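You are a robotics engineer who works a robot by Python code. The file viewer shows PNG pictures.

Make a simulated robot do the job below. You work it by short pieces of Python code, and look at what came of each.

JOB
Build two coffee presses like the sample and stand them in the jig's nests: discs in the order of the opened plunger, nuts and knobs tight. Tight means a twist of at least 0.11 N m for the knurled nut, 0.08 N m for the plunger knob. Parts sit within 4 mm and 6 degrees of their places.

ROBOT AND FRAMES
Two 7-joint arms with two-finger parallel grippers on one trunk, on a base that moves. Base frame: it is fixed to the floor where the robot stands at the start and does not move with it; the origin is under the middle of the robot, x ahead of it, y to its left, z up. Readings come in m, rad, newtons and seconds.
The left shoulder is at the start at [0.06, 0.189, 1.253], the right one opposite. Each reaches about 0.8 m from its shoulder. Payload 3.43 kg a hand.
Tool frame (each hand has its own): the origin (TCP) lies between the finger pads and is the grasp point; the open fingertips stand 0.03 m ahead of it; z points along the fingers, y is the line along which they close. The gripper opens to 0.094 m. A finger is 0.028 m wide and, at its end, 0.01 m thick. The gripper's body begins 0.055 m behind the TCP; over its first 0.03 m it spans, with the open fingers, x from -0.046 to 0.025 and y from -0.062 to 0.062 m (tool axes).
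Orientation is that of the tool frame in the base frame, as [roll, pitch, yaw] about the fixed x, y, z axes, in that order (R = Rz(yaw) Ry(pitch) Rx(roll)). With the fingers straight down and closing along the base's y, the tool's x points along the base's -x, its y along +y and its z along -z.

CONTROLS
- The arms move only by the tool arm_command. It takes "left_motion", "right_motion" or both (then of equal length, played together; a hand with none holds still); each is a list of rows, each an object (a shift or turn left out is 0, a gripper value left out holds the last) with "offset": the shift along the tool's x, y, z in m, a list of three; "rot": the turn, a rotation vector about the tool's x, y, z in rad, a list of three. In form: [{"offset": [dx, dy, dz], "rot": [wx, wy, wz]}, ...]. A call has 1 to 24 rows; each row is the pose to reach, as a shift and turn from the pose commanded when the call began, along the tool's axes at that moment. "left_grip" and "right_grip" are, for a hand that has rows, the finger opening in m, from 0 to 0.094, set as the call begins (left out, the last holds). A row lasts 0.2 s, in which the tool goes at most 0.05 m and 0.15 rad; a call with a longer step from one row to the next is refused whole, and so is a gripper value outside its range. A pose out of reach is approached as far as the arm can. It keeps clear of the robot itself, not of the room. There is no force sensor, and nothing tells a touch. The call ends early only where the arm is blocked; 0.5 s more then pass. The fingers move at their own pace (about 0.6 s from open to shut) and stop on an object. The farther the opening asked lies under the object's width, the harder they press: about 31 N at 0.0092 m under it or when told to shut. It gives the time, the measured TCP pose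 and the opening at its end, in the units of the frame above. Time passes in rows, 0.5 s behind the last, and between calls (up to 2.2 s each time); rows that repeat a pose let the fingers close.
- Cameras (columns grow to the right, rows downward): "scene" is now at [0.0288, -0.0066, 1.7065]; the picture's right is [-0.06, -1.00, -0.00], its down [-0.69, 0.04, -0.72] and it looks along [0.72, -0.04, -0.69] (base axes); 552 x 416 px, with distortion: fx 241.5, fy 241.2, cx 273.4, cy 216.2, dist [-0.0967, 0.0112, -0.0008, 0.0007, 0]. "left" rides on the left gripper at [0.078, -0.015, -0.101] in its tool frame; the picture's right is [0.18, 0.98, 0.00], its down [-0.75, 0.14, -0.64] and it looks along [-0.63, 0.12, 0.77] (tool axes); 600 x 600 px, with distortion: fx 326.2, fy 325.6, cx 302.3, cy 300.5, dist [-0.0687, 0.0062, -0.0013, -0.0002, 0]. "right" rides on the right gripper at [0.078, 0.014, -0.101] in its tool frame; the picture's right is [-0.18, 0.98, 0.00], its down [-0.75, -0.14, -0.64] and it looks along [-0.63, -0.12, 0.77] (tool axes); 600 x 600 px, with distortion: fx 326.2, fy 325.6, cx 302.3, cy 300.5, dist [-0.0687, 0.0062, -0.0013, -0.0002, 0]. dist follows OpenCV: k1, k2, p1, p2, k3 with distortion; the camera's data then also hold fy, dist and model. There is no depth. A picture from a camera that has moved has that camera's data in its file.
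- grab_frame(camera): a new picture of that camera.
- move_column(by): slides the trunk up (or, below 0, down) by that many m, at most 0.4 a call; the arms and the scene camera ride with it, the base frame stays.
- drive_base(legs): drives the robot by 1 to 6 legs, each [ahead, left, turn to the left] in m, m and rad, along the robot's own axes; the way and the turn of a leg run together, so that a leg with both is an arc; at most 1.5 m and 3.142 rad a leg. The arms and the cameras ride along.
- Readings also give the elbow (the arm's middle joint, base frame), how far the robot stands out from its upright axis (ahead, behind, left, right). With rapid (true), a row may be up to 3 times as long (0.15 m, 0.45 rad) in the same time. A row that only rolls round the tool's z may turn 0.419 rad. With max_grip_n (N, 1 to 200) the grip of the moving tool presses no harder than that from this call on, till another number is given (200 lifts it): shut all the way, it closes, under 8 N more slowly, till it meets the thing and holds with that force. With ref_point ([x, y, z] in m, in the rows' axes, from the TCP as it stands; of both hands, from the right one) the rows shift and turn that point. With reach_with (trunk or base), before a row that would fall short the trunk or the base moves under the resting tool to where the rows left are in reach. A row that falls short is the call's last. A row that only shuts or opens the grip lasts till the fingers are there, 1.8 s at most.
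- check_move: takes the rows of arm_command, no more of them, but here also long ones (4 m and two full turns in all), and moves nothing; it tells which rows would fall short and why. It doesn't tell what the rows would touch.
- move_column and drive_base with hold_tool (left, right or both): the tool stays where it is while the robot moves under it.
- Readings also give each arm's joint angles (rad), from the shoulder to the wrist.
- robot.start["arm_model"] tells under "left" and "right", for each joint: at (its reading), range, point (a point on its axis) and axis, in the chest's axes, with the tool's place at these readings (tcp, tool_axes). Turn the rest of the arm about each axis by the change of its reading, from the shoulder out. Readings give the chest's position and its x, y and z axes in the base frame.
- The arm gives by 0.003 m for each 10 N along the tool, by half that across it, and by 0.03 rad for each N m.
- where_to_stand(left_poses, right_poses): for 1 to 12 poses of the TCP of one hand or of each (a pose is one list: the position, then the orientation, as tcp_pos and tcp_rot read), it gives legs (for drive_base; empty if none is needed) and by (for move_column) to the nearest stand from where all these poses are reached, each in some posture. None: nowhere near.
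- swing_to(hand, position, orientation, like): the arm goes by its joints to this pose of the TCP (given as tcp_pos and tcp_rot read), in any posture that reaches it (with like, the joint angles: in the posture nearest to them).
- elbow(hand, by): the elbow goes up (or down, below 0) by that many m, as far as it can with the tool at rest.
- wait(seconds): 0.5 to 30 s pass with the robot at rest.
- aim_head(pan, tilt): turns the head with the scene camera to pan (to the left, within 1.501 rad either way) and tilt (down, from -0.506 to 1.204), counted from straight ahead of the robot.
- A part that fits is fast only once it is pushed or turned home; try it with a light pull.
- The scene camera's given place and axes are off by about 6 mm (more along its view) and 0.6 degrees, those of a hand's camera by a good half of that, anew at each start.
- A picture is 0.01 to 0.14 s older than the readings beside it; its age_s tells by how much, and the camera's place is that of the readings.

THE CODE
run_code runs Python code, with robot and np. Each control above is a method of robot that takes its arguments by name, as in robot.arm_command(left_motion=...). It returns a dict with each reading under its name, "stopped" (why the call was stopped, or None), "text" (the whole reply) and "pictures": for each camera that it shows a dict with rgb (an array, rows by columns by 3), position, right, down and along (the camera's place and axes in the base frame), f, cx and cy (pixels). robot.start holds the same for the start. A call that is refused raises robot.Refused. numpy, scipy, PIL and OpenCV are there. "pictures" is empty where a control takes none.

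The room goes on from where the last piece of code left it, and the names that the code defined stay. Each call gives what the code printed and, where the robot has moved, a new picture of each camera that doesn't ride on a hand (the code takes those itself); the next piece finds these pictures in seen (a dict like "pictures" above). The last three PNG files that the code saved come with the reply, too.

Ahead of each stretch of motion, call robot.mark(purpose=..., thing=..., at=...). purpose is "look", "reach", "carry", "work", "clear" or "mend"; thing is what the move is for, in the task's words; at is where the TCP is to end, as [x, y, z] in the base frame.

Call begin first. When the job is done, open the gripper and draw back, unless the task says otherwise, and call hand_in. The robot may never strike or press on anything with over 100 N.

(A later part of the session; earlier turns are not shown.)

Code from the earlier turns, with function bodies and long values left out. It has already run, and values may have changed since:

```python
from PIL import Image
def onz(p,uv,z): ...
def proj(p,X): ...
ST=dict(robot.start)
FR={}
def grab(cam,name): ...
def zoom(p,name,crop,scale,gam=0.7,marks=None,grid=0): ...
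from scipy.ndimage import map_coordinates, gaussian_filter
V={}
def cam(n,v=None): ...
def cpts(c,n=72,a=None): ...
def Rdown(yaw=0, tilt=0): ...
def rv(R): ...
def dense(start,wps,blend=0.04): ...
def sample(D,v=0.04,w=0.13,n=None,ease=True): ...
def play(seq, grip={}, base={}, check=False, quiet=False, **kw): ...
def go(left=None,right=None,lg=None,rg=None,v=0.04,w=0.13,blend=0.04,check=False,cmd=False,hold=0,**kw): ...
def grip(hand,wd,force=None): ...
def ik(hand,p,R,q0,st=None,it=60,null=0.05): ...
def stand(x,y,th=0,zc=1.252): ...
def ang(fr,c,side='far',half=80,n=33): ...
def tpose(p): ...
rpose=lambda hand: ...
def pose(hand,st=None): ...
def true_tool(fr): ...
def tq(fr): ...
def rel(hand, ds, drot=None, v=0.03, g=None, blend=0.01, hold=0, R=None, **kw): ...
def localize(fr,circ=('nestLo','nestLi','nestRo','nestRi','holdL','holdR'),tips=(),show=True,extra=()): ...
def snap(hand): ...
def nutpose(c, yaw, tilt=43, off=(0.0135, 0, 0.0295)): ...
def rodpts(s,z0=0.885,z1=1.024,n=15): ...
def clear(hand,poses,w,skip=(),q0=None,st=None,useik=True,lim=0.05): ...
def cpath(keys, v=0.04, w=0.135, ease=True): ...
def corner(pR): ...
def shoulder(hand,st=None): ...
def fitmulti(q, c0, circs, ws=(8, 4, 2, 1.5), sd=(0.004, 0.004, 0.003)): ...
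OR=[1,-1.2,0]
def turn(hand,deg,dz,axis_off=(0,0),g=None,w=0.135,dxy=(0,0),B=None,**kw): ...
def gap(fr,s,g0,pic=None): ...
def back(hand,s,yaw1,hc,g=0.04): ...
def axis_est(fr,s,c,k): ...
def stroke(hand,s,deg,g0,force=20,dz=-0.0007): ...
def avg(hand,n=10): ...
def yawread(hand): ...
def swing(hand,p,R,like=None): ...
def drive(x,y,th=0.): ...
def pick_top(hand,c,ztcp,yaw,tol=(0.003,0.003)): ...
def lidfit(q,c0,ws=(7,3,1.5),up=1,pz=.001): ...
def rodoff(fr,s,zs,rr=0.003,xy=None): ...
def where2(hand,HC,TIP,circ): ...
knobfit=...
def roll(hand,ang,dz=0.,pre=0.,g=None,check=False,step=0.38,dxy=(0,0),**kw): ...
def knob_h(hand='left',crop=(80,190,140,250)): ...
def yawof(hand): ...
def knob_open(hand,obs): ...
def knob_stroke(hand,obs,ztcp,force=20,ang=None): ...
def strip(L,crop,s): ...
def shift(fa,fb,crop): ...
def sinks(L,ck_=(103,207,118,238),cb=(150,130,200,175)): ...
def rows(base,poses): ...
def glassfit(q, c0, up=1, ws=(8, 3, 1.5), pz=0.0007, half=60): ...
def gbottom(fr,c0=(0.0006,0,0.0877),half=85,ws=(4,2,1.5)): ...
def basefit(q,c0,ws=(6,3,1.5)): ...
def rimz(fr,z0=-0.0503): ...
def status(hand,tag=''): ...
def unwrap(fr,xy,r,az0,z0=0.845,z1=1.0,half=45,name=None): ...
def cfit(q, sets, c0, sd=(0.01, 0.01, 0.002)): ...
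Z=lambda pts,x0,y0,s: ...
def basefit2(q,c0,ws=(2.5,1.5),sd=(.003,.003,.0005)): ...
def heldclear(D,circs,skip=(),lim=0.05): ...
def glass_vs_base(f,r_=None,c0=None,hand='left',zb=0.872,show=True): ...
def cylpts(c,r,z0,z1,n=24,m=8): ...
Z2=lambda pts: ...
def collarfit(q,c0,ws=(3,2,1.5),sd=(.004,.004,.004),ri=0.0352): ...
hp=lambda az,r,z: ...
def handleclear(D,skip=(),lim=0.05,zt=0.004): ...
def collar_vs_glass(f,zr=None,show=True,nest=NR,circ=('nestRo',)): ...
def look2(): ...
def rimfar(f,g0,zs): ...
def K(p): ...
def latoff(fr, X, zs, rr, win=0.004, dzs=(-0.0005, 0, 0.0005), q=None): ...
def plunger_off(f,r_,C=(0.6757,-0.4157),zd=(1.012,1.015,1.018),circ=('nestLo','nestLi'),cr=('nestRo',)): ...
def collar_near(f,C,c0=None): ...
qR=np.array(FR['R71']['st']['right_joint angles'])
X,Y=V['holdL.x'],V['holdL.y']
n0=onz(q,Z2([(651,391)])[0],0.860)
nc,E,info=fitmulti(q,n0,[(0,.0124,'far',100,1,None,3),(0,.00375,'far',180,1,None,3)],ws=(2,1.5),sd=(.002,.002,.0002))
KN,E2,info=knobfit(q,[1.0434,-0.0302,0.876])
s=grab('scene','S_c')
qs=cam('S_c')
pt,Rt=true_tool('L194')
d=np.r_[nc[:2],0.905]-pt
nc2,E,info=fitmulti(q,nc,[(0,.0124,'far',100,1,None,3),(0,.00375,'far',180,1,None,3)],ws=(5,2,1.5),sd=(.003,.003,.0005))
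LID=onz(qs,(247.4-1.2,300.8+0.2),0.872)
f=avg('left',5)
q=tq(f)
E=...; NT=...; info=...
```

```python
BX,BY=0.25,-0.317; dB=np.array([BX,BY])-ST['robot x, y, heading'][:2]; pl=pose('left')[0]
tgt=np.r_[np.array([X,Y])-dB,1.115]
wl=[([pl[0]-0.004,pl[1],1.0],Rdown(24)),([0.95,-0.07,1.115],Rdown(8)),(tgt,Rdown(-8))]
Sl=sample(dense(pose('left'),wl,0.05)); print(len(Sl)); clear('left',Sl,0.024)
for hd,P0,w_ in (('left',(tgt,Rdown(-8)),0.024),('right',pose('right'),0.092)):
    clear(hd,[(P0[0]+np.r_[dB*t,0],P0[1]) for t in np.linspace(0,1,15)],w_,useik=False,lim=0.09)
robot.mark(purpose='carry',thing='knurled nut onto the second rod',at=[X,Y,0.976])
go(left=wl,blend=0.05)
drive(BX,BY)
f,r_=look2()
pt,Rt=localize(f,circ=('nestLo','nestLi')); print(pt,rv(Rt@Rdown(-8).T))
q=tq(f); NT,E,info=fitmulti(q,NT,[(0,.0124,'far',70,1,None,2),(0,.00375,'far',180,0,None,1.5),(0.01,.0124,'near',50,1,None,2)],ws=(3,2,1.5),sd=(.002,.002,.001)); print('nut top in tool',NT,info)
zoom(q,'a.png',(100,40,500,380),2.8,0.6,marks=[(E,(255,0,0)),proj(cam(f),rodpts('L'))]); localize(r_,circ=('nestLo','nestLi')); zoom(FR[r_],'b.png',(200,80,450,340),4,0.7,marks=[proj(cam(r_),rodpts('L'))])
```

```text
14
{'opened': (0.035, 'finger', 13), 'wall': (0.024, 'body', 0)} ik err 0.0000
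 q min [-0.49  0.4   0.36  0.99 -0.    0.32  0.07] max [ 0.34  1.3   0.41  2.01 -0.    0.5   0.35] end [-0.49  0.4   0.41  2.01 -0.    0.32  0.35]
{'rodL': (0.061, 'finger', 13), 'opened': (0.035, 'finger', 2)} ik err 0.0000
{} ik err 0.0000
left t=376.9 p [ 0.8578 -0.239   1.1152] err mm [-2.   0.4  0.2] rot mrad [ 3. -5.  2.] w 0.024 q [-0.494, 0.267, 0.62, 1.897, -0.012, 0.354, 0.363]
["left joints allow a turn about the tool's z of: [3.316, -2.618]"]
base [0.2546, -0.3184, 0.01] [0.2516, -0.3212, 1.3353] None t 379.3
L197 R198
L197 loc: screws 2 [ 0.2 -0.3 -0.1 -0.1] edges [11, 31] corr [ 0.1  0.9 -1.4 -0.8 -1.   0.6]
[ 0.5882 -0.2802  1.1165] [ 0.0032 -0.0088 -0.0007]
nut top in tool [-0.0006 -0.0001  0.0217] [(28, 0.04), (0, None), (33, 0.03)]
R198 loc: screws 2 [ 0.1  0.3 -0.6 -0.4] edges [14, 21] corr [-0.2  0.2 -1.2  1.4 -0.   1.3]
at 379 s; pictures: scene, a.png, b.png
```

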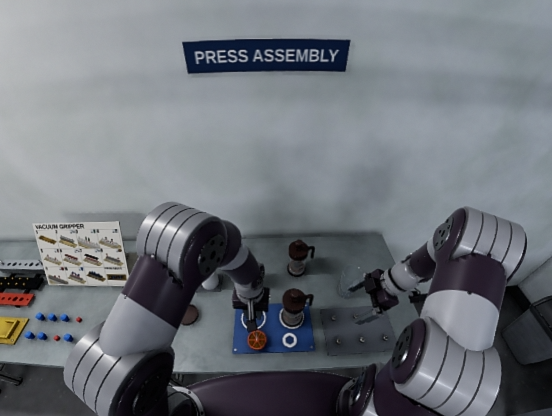

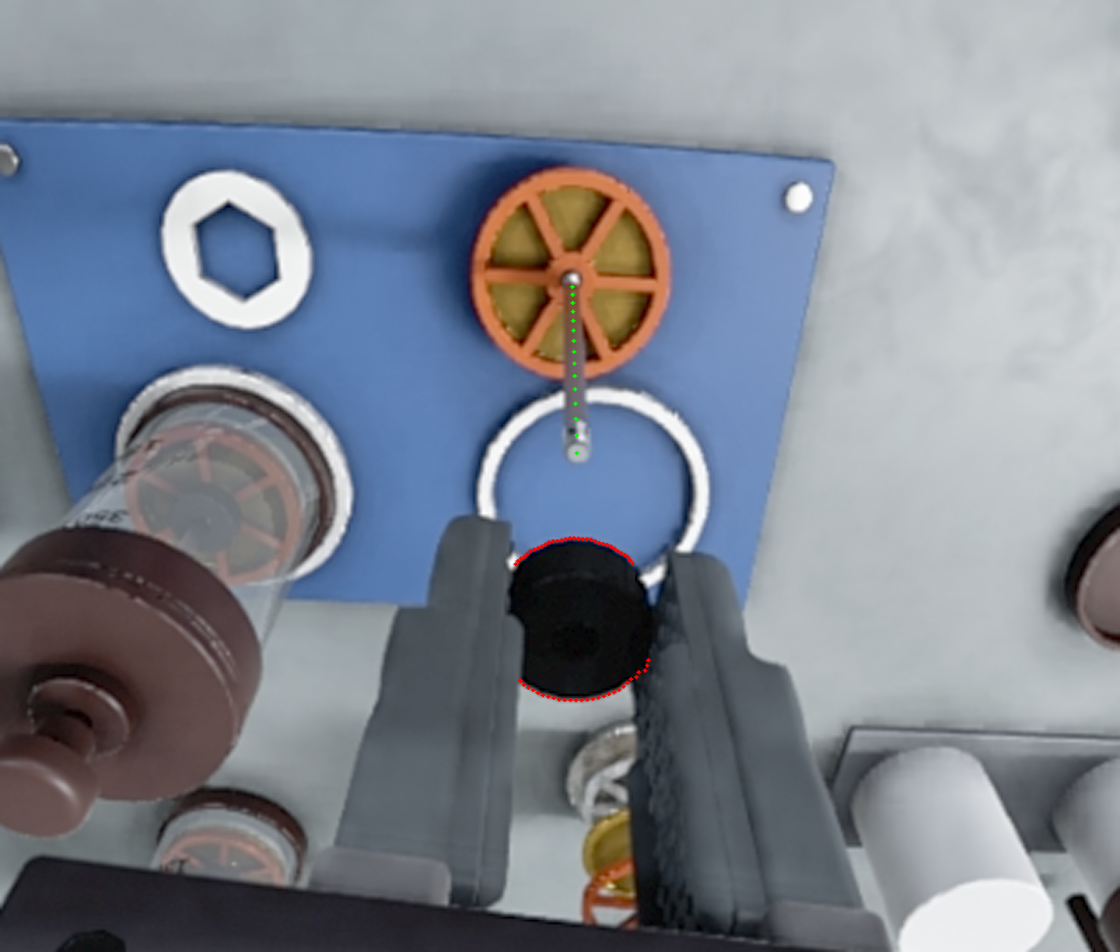

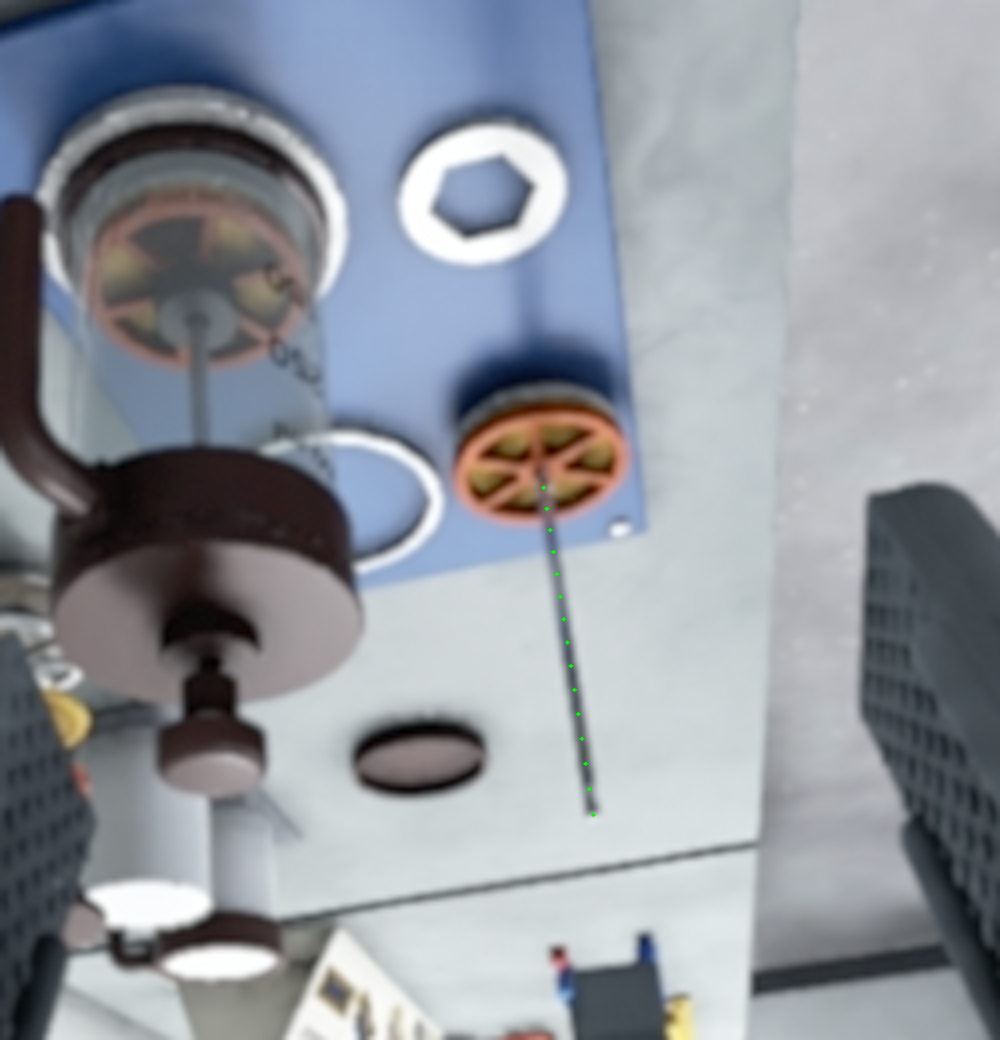

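```python
HN=np.array([-0.0008,0,0.0317]); TIPL=np.array([V['tipL.x'],V['tipL.y'],1.024])
Rg=Rdown(-8); d=TIPL+[0,0,0.0045]-Rg@HN-pt; print(d)
rel('left',[[d[0],d[1],d[2]*0.5],d],drot=0.7*rv(Rg@Rt.T),R=Rt,v=0.02)
f,r_=look2()
def hole_vs_rod(f,r_,H,rr,zs_part,yaw,circ=('nestLo','nestLi')):
    pt,Rt=localize(f,circ=circ); localize(r_,circ=circ)
    hw=pt+Rt@H; print('tcp',pt,'tilt',np.round(rv(Rt@Rdown(yaw).T)*1e3),'hole',hw,'tip-hole mm',np.round((TIPL-hw)*1e3,1))
    n,o=latoff(f,TIPL,(0.97,0.99,1.0,1.01),0.003,win=0.002); print('  hole lateral in that view mm %.2f'%((hw-TIPL)[:2]@n*1e3))
    n2,o2=latoff(r_,TIPL,(0.99,1.0,1.01,1.018),0.003,win=0.0025)
    if zs_part is not None: latoff(r_,TIPL,zs_part,rr,win=0.003)
    return pt,Rt
pt,Rt=hole_vs_rod(f,r_,HN,0.014,(1.036,1.04,1.045,1.05),-8)
zoom(FR[f],'a.png',(240,140,380,310),6,0.5,marks=[proj(cam(f),rodpts('L'))]); zoom(FR[r_],'b.png',(315,255,385,325),14,0.6)
```

```text
[-0.0007  0.0009 -0.0563]
left t=380.5 p [ 0.5892 -0.2791  1.0585] err mm [1.6 0.1 0. ] rot mrad [-4.  3.  1.] w 0.024 q [-0.489, 0.41, 0.693, 1.82, 0.012, 0.215, 0.333]
["left joints allow a turn about the tool's z of: [3.316, -2.618]"]
L199 R200
L199 loc: screws 2 [ 0.1 -0.4  0.  -0.2] edges [25] corr [-0.3  0.5 -0.8 -1.3 -1.2  1.5]
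R200 loc: screws 2 [ 0.1  0.3 -0.7 -0.6] edges [14, 19] corr [-0.7 -0.2 -1.7  3.1 -1.9  1.2]
tcp [ 0.5893 -0.2795  1.0596] tilt [-3. -1. -1.] hole [ 0.5901 -0.2797  1.0279] tip-hole mm [-1.9  0.3 -3.9]
L199 n [-0.06  1.  ] z,off,r: [[0.97, 0.15, 2.75], [0.99, 0.05, 2.65], [1.0, 0.1, 2.6], [1.01, -0.55, 4.051]]
  hole lateral in that view mm -0.44
R200 n [-1.    0.05] z,off,r: [[0.99, -0.15, 1.95], [1.0, -0.15, 1.85], [1.01, -0.2, 1.8], [1.018, -0.65, 1.75]]
R200 n [-1.    0.05] z,off,r: [[1.036, -1.55, 14.85], [1.04, -1.75, 14.75], [1.045, -1.65, 14.85], [1.05, -1.5, 15.001]]
at 381 s; pictures: scene, a.png, b.png
```

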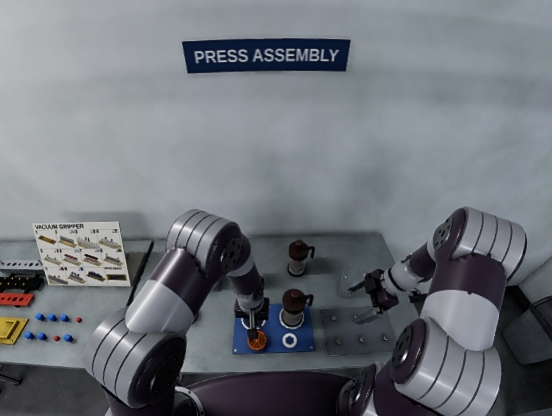

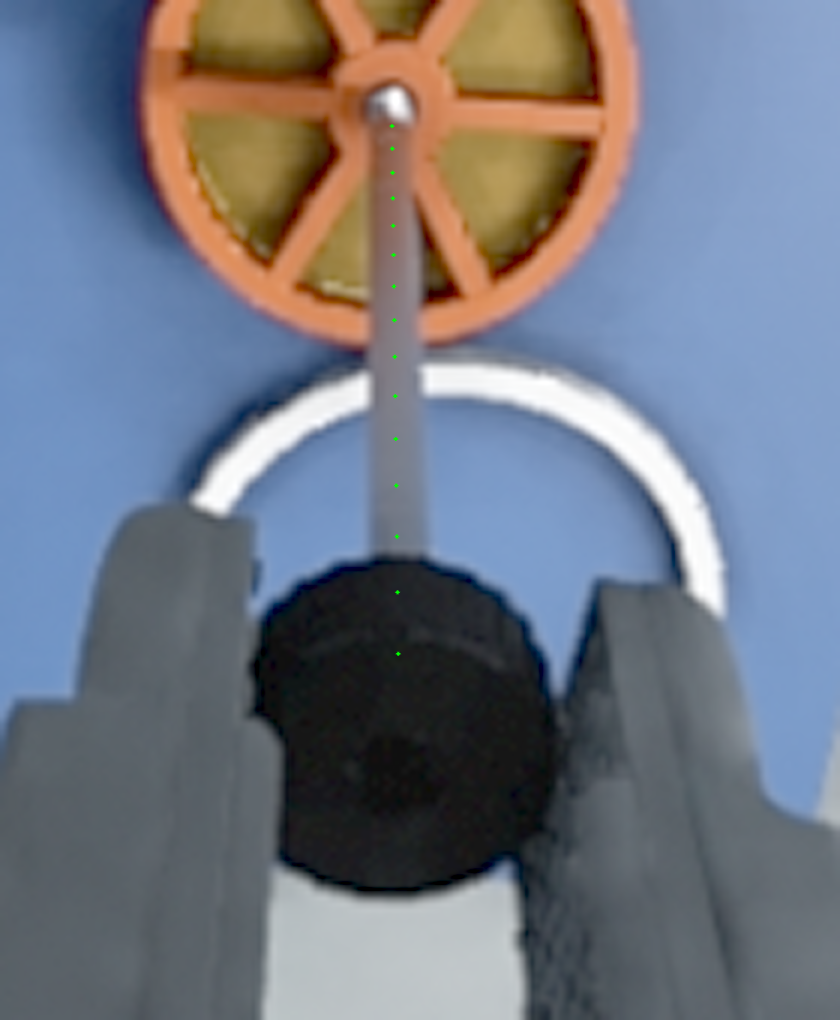

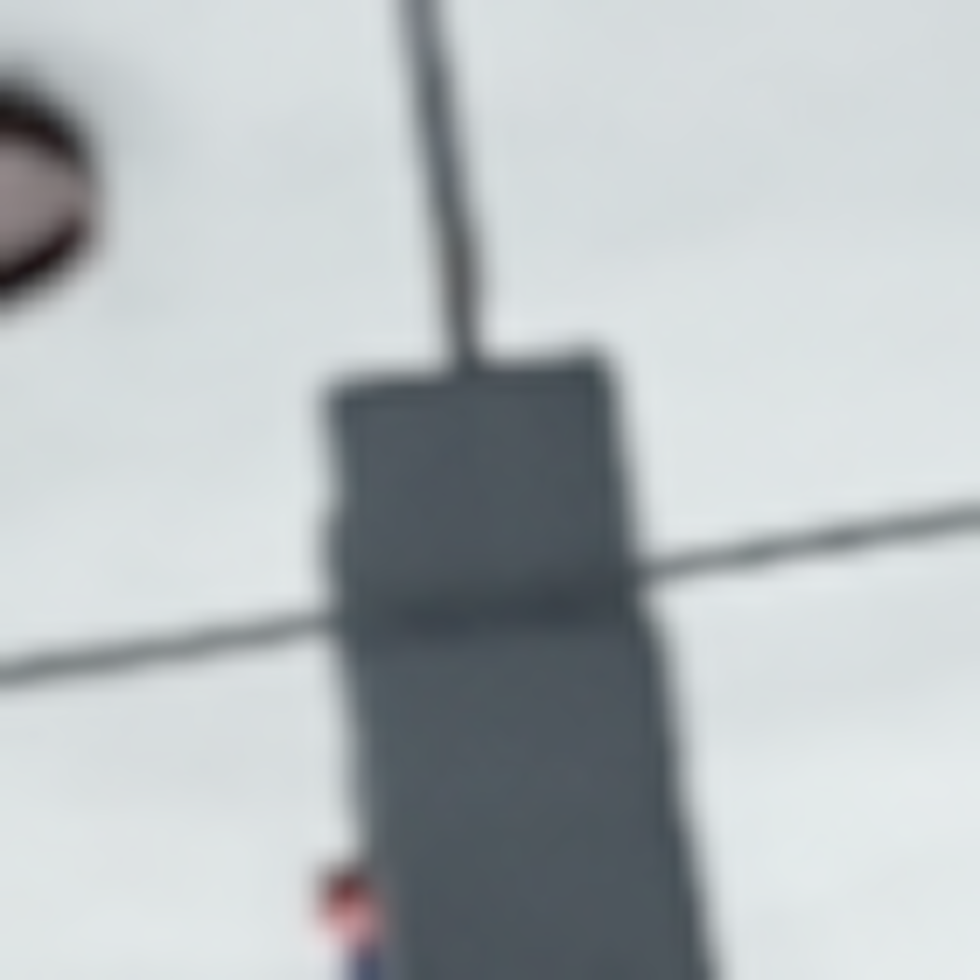

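```python
rel('left',[[-0.0016,0.0003,-0.002]],v=0.004)
f,r_=look2(); pt,Rt=hole_vs_rod(f,r_,HN,0.0148,(1.034,1.04,1.045,1.05),-8)
```

```text
left t=381.1 p [ 0.5878 -0.2795  1.0574] err mm [ 0.2 -0.7  0.9] rot mrad [0. 0. 0.] w 0.024 q [-0.49, 0.414, 0.696, 1.822, 0.014, 0.208, 0.333]
["left joints allow a turn about the tool's z of: [3.316, -2.618]"]
L201 R202
L201 loc: screws 2 [ 0.1 -0.3  0.1 -0.1] edges [24] corr [-0.   0.6 -0.6 -1.5 -0.3  1.7]
R202 loc: screws 2 [ 0.1  0.3 -0.7 -0.6] edges [14, 19] corr [-0.7 -0.2 -1.7  3.1 -1.9  1.2]
tcp [ 0.588  -0.2796  1.0583] tilt [-1. -1. -0.] hole [ 0.5888 -0.2797  1.0266] tip-hole mm [-0.6  0.4 -2.6]
L201 n [-0.06  1.  ] z,off,r: [[0.97, -0.15, 2.65], [0.99, -0.25, 2.65], [1.0, -0.15, 2.65], [1.01, -0.55, 4.051]]
  hole lateral in that view mm -0.39
R202 n [-1.    0.05] z,off,r: [[0.99, -0.25, 1.95], [1.0, -0.2, 1.9], [1.01, -0.25, 1.85], [1.018, -0.75, 1.85]]
R202 n [-1.    0.05] z,off,r: [[1.034, -0.6, 15.4], [1.04, -0.95, 15.15], [1.045, -1.15, 15.751], [1.05, -0.6, 15.801]]
at 381 s; pictures: scene
```

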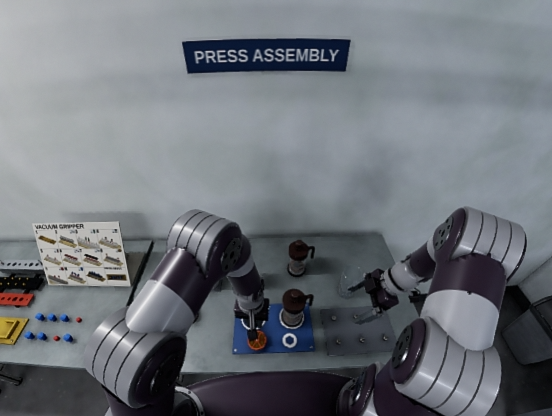

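```python
rel('left',[[-0.0007,0.0002,-0.0006],[-0.0007,0.0002,-0.017]],v=0.004,blend=0.0005)
f,r_=look2(); pt,Rt=hole_vs_rod(f,r_,HN,0.0148,None,-8)
zoom(FR[f],'a.png',(240,140,380,310),6,0.5,marks=[proj(cam(f),rodpts('L'))])
```

```text
left t=382.6 p [ 0.588  -0.278   1.0392] err mm [ 0.9  1.3 -1.1] rot mrad [-1. -1. -2.] w 0.024 q [-0.487, 0.461, 0.717, 1.794, 0.016, 0.169, 0.328]
["left joints allow a turn about the tool's z of: [3.316, -2.618]"]
L203 R204
L203 loc: screws 2 [ 0.1 -0.5  0.  -0.2] edges [11, 18] corr [-0.   0.5 -1.5 -0.6 -0.2  1.1]
R204 loc: screws 2 [ 0.1  0.3 -0.6 -0.5] edges [14, 19] corr [-0.6 -0.3 -1.5  3.2 -1.7  1.1]
tcp [ 0.5875 -0.2781  1.0407] tilt [-3. -1. -1.] hole [ 0.5883 -0.2783  1.009 ] tip-hole mm [-0.  -1.1 15. ]
L203 n [-0.04  1.  ] z,off,r: [[0.97, -0.85, 3.65], [0.99, -1.45, 3.15], [1.0, -0.6, 3.7], [1.01, 0.2, 3.901]]
  hole lateral in that view mm 1.11
R204 n [-1.    0.05] z,off,r: [[0.99, -0.25, 2.05], [1.0, -0.35, 2.05], [1.01, -0.45, 3.85], [1.018, -0.05, 3.05]]
at 383 s; pictures: scene, a.png
```

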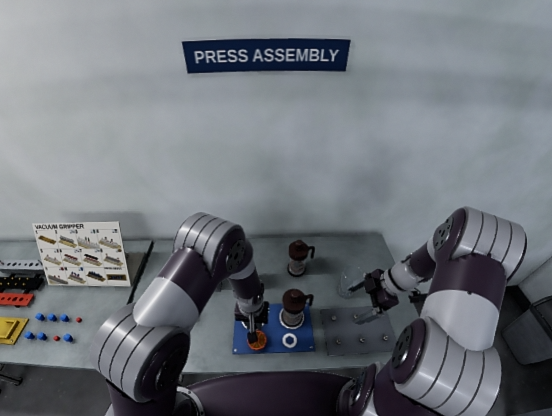

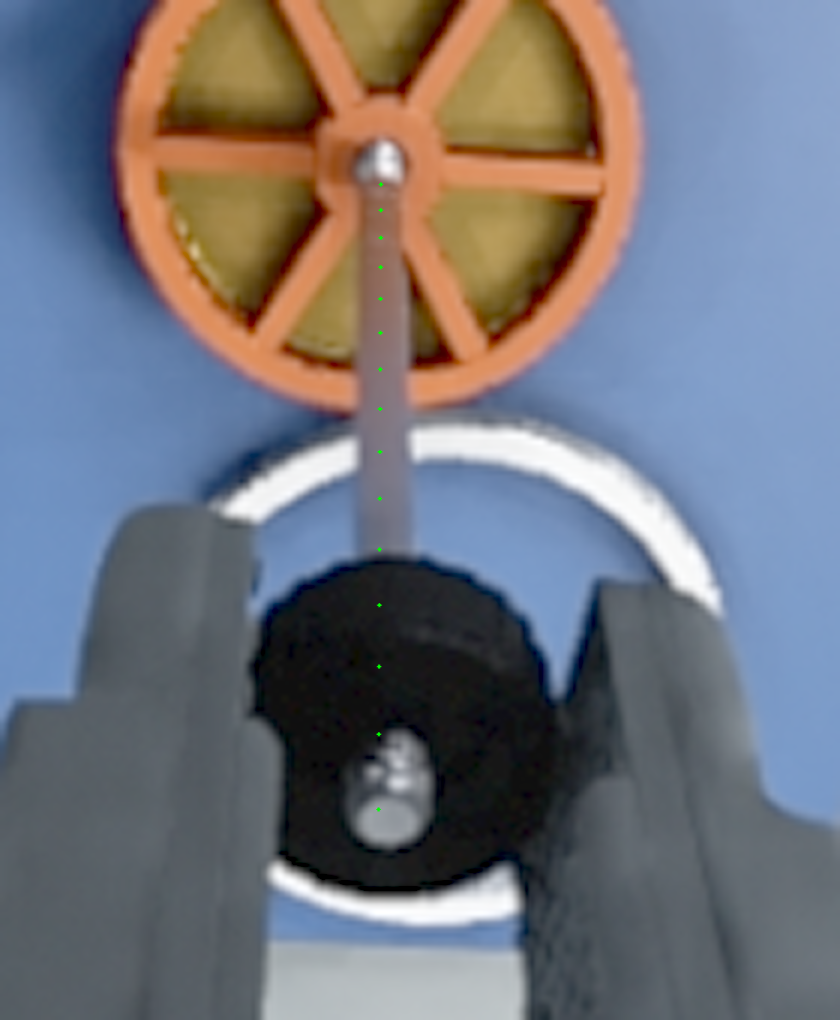

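```python
sh=shoulder('left'); az=np.degrees(np.arctan2(Y-sh[1],X-sh[0])); print('arm azimuth',az)
rel('left',[[0.0003,-0.001,-0.063]],drot=[0,0,np.radians(az+8)],v=0.02)
grip('left',0.045)
f,r_=look2(); pt,Rt=localize(f,circ=('nestLo','nestLi')); print(pt)
zoom(FR[f],'a.png',(200,90,420,330),4,0.6); zoom(FR[r_],'b.png',(290,150,390,300),7,0.6)
k=corner(pose('left')); print(np.round(k,4))
keys=[k,[X-0.008*np.cos(np.radians(az)),Y-0.008*np.sin(np.radians(az)),0.945,az,16],[X,Y,0.925,az,38],[X,Y,0.905,az+25,43],[X,Y,0.893,60,43]]
seq=cpath(keys,w=0.14); print(len(seq)); clear('left',seq,0.045,lim=0.06)
```

```text
arm azimuth -28.10325931419882
left t=384.0 p [ 0.5871 -0.2798  0.976 ] err mm [-1.1 -0.8 -0.2] rot mrad [ 6.  2. -2.] w 0.024 q [-0.494, 0.663, 0.759, 1.653, 0.003, 0.07, -0.007]
["left joints allow a turn about the tool's z of: [5.76, -5.76]"]
left grip -> 0.0446 p [ 0.5879 -0.2804  0.9769] None
L205 R206
L205 loc: screws 3 [ 0.1 -0.5  0.1 -0.2 -0.2  0. ] edges [12, 24] corr [ 0.1  0.5 -0.7 -1.1  1.1  3.2]
[ 0.588  -0.2802  0.9778]
[  0.5759  -0.274    0.9474 -28.1826  -0.1699]
18
{'rodL': (0.006, 'body', 4), 'stackL': (0.013, 'finger', 17), 'pressR': (0.038, 'body', 17)} ik err 0.0000
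 q min [-0.99  0.58  0.46  1.46 -0.   -1.13 -0.02] max [-0.49  1.2   1.14  1.77  2.01 -0.04  0.34] end [-0.95  1.2   0.46  1.46  2.01 -0.76 -0.02]
at 385 s; pictures: scene, a.png, b.png
```

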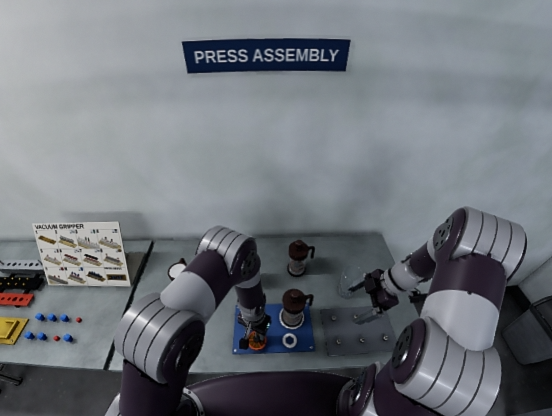

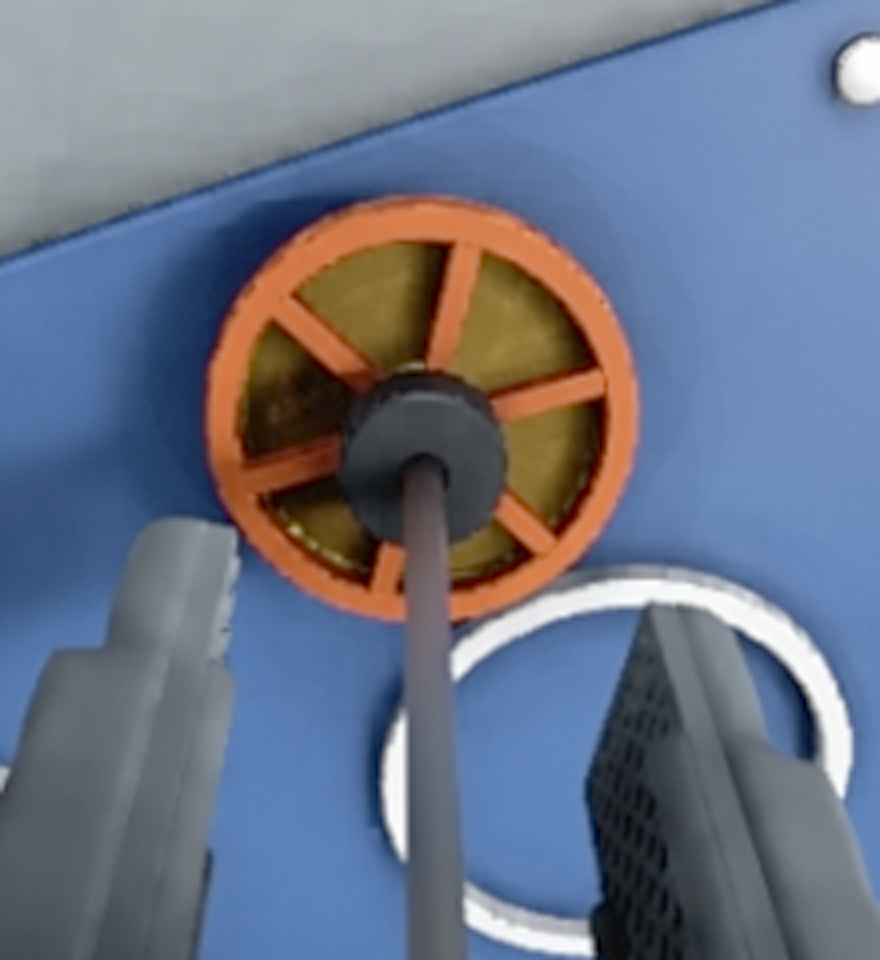

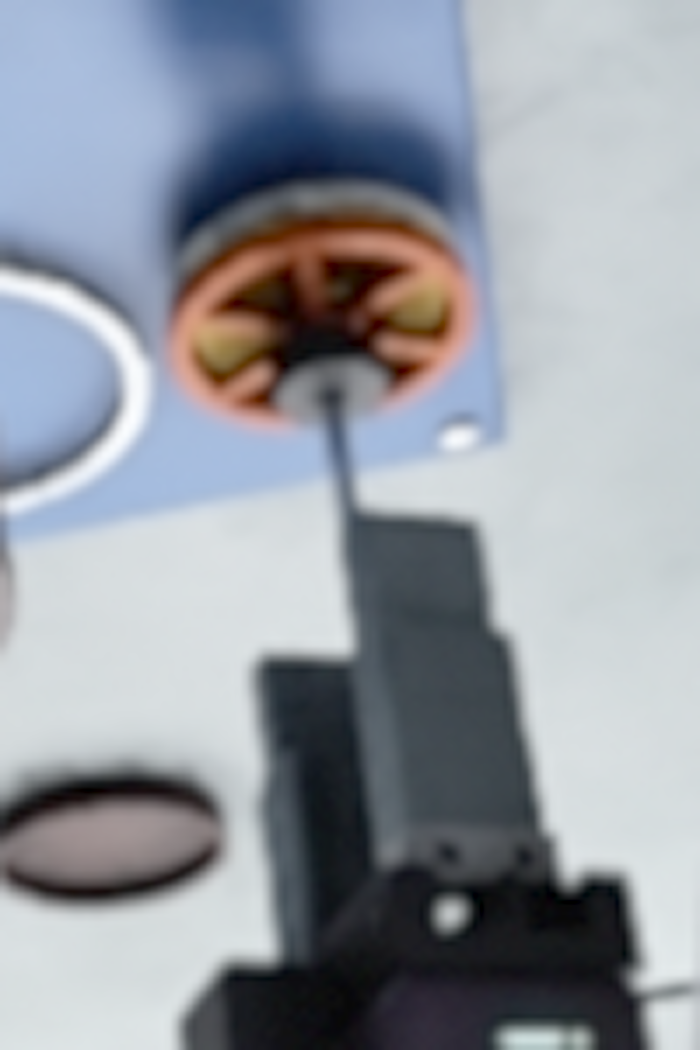

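```python
ua=np.array([np.cos(np.radians(az)),np.sin(np.radians(az))])
keys=[k,[*(np.array([X,Y])-0.010*ua),0.951,az,16],[*(np.array([X,Y])-0.006*ua),0.940,az,32],[X,Y,0.918,az+6,43],[X,Y,0.902,az+40,43],[X,Y,0.894,60,43]]
seq=cpath(keys,w=0.14); print(len(seq)); clear('left',seq,0.045,lim=0.06)
r=play({'left':seq},check=True)
if 'short' not in r['text']:
    robot.mark(purpose='reach',thing='knurled nut on the second rod',at=list(nutpose([X,Y,0.8865],60)[0]))
    play({'left':seq})
    f=snap('left'); print(gap(f,'L',0.0068)); zoom(FR[f],'a.png',(180,60,440,330),4,0.6)
    r_=snap('right'); zoom(FR[r_],'b.png',(150,50,600,400),2.5,0.7)
```

```text
18
{'rodL': (0.01, 'body', 5), 'stackL': (0.014, 'finger', 17), 'pressR': (0.038, 'body', 17)} ik err 0.0000
 q min [-0.99  0.55  0.46  1.46 -0.   -1.16 -0.02] max [-0.49  1.2   1.16  1.79  2.01 -0.04  0.34] end [-0.95  1.2   0.46  1.46  2.01 -0.76 -0.02]
check: 18 rows every row is in reach
left t=388.5 p [ 0.5835 -0.2885  0.9249] err mm [0.4 0.1 0.1] rot mrad [ 2. -0.  2.] w 0.0446 q [-0.948, 1.121, 0.618, 1.354, 2.037, -0.771, -0.063]
["left joints allow a turn about the tool's z of: [2.967, -3.316]"]
L207 nut bottom 4.90 top 16.40 mm corner-stack [-0.4 -1.9 15. ] stack [ 0.589  -0.2776  0.8792] yaw,tilt [60.1 43.1]
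(np.float64(0.004899999999999987), np.float64(0.016399999999999967), array([ 0.589 , -0.2776,  0.8792]), array([ 0.5886, -0.2795,  0.8942, 60.1178, 43.0823]))
at 389 s; pictures: scene, a.png, b.png
```

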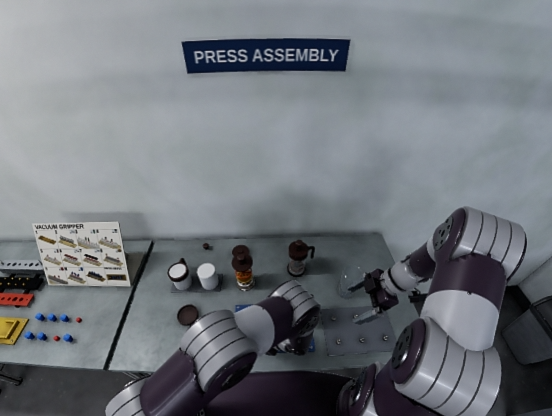

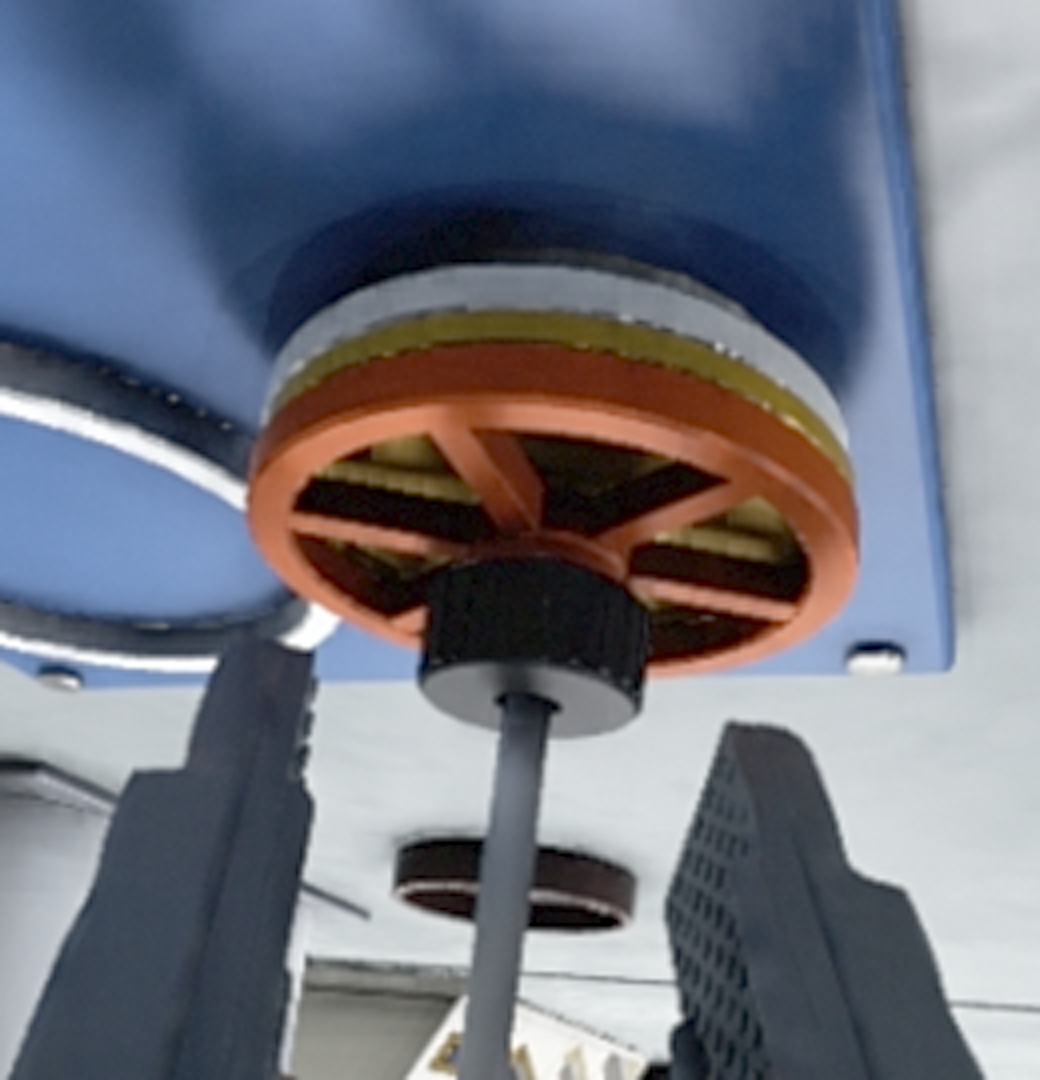

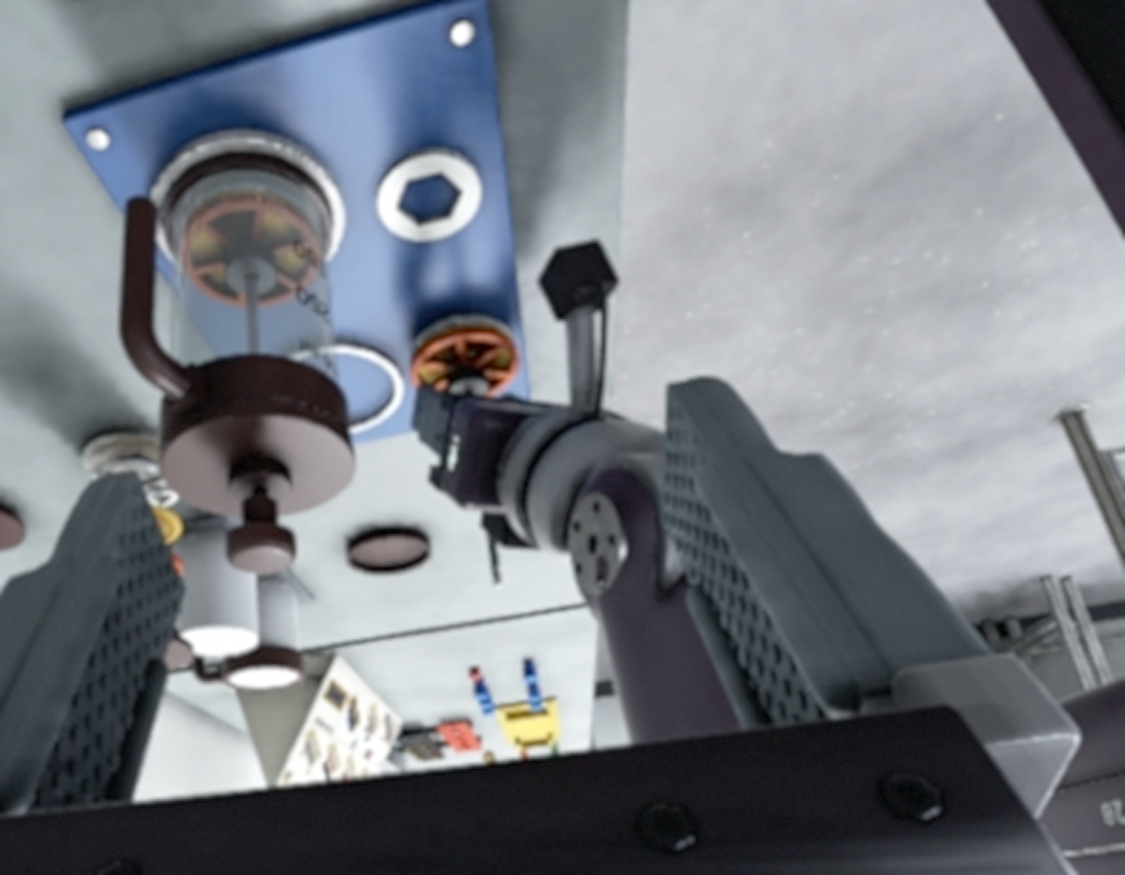

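```python
rel('left',[[-0.0002,0.0003,-0.0078]],v=0.006,g=0.04)
robot.mark(purpose='work',thing='knurled nut: screw down (second plunger)',at=list(nutpose([X,Y,0.8855],-155)[0]))
g0,off,f0,f1=stroke('left','L',-215,0.0066)
a=zoom(FR[f0],None,(200,90,420,310),3.5,0.6); b=zoom(FR[f1],None,(200,90,420,310),3.5,0.6); Image.fromarray(np.hstack([a,b])).save('a.png')
r_=snap('right'); zoom(FR[r_],'b.png',(100,50,550,400),2.5,0.7)
```

```text
left t=389.4 p [ 0.5821 -0.2868  0.9153] err mm [-1.2  1.4 -1.8] rot mrad [0. 3. 1.] w 0.0395 q [-0.942, 1.148, 0.614, 1.332, 2.033, -0.77, -0.061]
["left joints allow a turn about the tool's z of: [2.967, -3.316]"]
L209 nut bottom 4.70 top 16.40 mm corner-stack [ 0.4 -0.4  7.3] stack [ 0.5867 -0.2774  0.8772] yaw,tilt [60.2 43. ]
axis-corner mm [-0.1129 -1.2954]
left grip -> 0.024 p [ 0.5827 -0.2863  0.9167] None
left t=397.1 p [ 0.595  -0.2765  0.916 ] err mm [-0.4 -0.8  1.9] rot mrad [ 5.  3. -3.] w 0.0238 q [-0.204, 1.333, 0.374, 1.143, -2.637, -0.995, 0.204]
["left joints allow a turn about the tool's z of: [3.142, -2.793]"]
L210 nut bottom 4.20 top 15.90 mm corner-stack [0.2 0.5 7.7] stack [ 0.5855 -0.2813  0.8776] yaw,tilt [-155.   43.]
at 397 s; pictures: scene, a.png, b.png
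```

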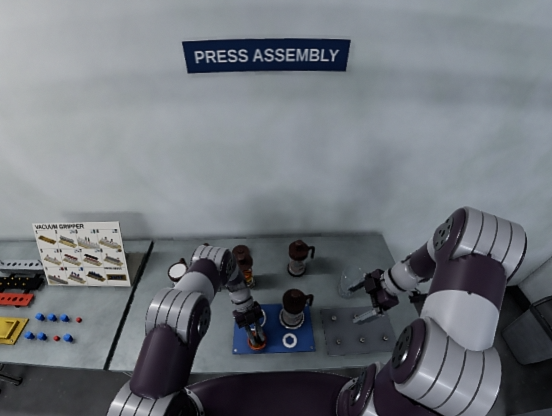

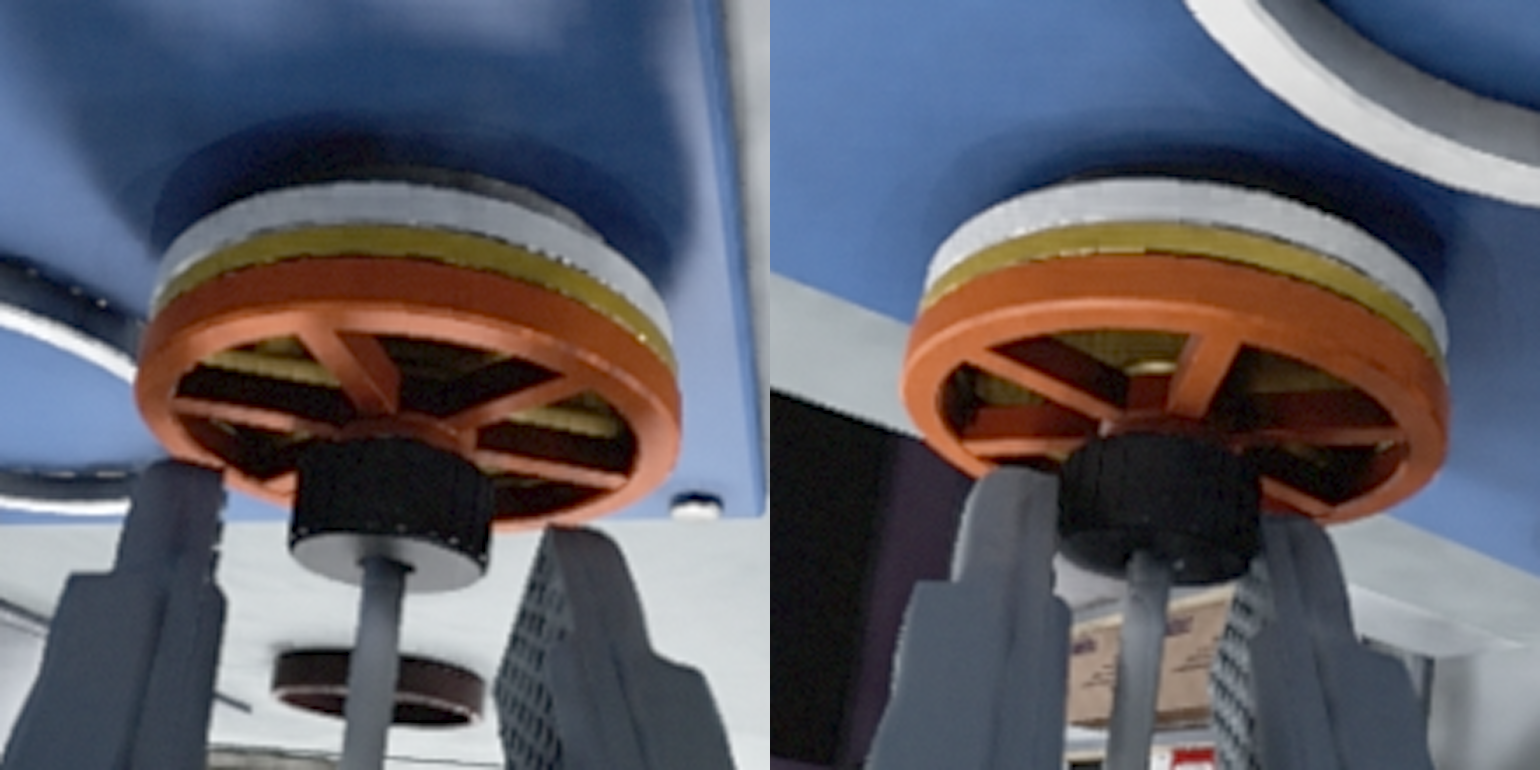

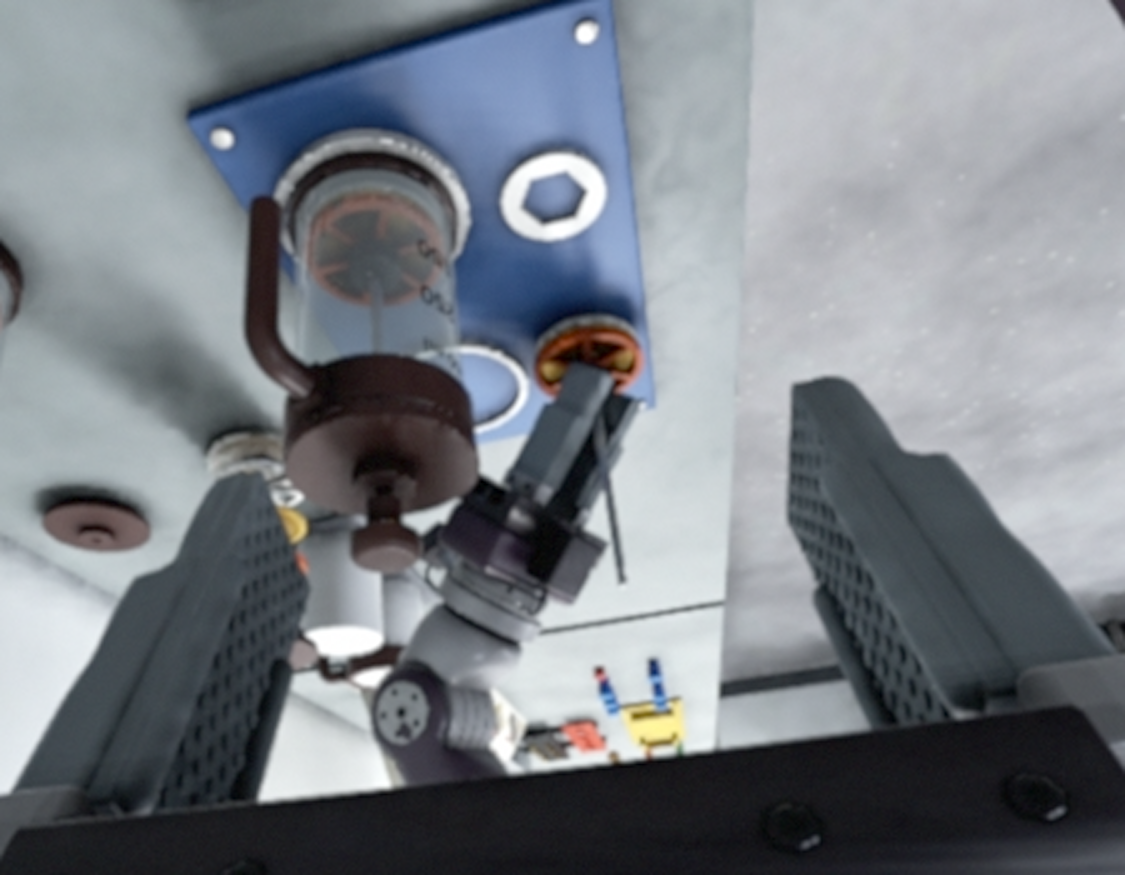

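```python
def gap2(fr,s,top0):
    q=cam(fr); X_,Y_=V['hold'+s+'.x'],V['hold'+s+'.y']
    c,e,info=fitmulti(q,[X_,Y_,0.8786],[(0,.034,'far',100,-1,OR),(-.005,.034,'near',80,-1,OR),(-.0137,.0331,'near',80,-1,None)],ws=(10,4,2.5,2))
    g=q['rgb'].astype(float); a=ang(q,c,'near',25,11); zs=np.arange(-0.003,0.021,0.0001); pr=[]
    for zz in zs:
        U=proj(q,cpts([c[0],c[1],c[2]+zz,0.0124],a=a)); pr.append(map_coordinates(g[...,0],[U[:,1],U[:,0]],order=1).mean())
    pr=gaussian_filter(np.array(pr),2); d=np.gradient(pr)
    m1=np.abs(zs-top0+0.0116)<0.0015; m2=np.abs(zs-top0)<0.0015
    z1=zs[m1][np.argmin(d[m1])]; z2=zs[m2][np.argmax(d[m2])]
    k=np.array(corner(true_tool(fr)))
    print(fr,'nut bottom %.2f top %.2f mm'%(z1*1e3,z2*1e3),'corner-stack',np.round((k[:3]-c)*1e3,1),'stack',c,'yaw,tilt',np.round(k[3:],1))
    return z1,z2,c,k
def stroke2(hand,s,deg,top0,force=20,dz=-0.0007,pre=-0.0005):
    f0=snap(hand); z1,z2,c,k=gap2(f0,s,top0); off=axis_est(f0,s,c,k); print('axis-corner mm',np.round(off*1e3,1))
    assert np.abs(off).max()<0.004 and 0.001<k[2]-c[2]<z2-0.005
    grip(hand,0.0,force=force); assert 0.0215<ST[hand+'_gripper_width']<0.026
    turn(hand,deg,lambda t:pre*min(1,t*6)+dz*t,axis_off=off.clip(-.003,.003),w=0.145,B=tpose(f0)); assert not ST['stopped']
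    f1=snap(hand); z1,z2,c,k=gap2(f1,s,z2-0.0005)
    a=zoom(FR[f0],None,(200,90,420,310),3.5,0.6); b=zoom(FR[f1],None,(200,90,420,310),3.5,0.6); Image.fromarray(np.hstack([a,b])).save('a.png')
    return z2
FF=np.array([0.0005,-0.0005,0.])
back('left','L',60,0.0054)
top=stroke2('left','L',-215,0.0159)
```

```text
left grip -> 0.0399 p [ 0.5955 -0.2764  0.9157] None
["left joints allow a turn about the tool's z of: [2.967, -3.316]"]
L212 nut bottom 4.00 top 15.90 mm corner-stack [ 0.1 -2.9  6.5] stack [ 0.5882 -0.2772  0.8794] yaw,tilt [60.2 43.1]
axis-corner mm [-0.4  1.1]
left grip -> 0.0242 p [ 0.5821 -0.2887  0.917 ] None
left t=411.6 p [ 0.5974 -0.274   0.9165] err mm [-0.  -0.5  1. ] rot mrad [-1.  9. -0.] w 0.024 q [-0.197, 1.354, 0.368, 1.112, -2.648, -1.021, 0.215]
["left joints allow a turn about the tool's z of: [3.316, -2.793]"]
L213 nut bottom 4.00 top 15.90 mm corner-stack [2.  1.3 6.9] stack [ 0.5858 -0.2797  0.8789] yaw,tilt [-154.8   43.6]
at 412 s; pictures: scene, a.png
```

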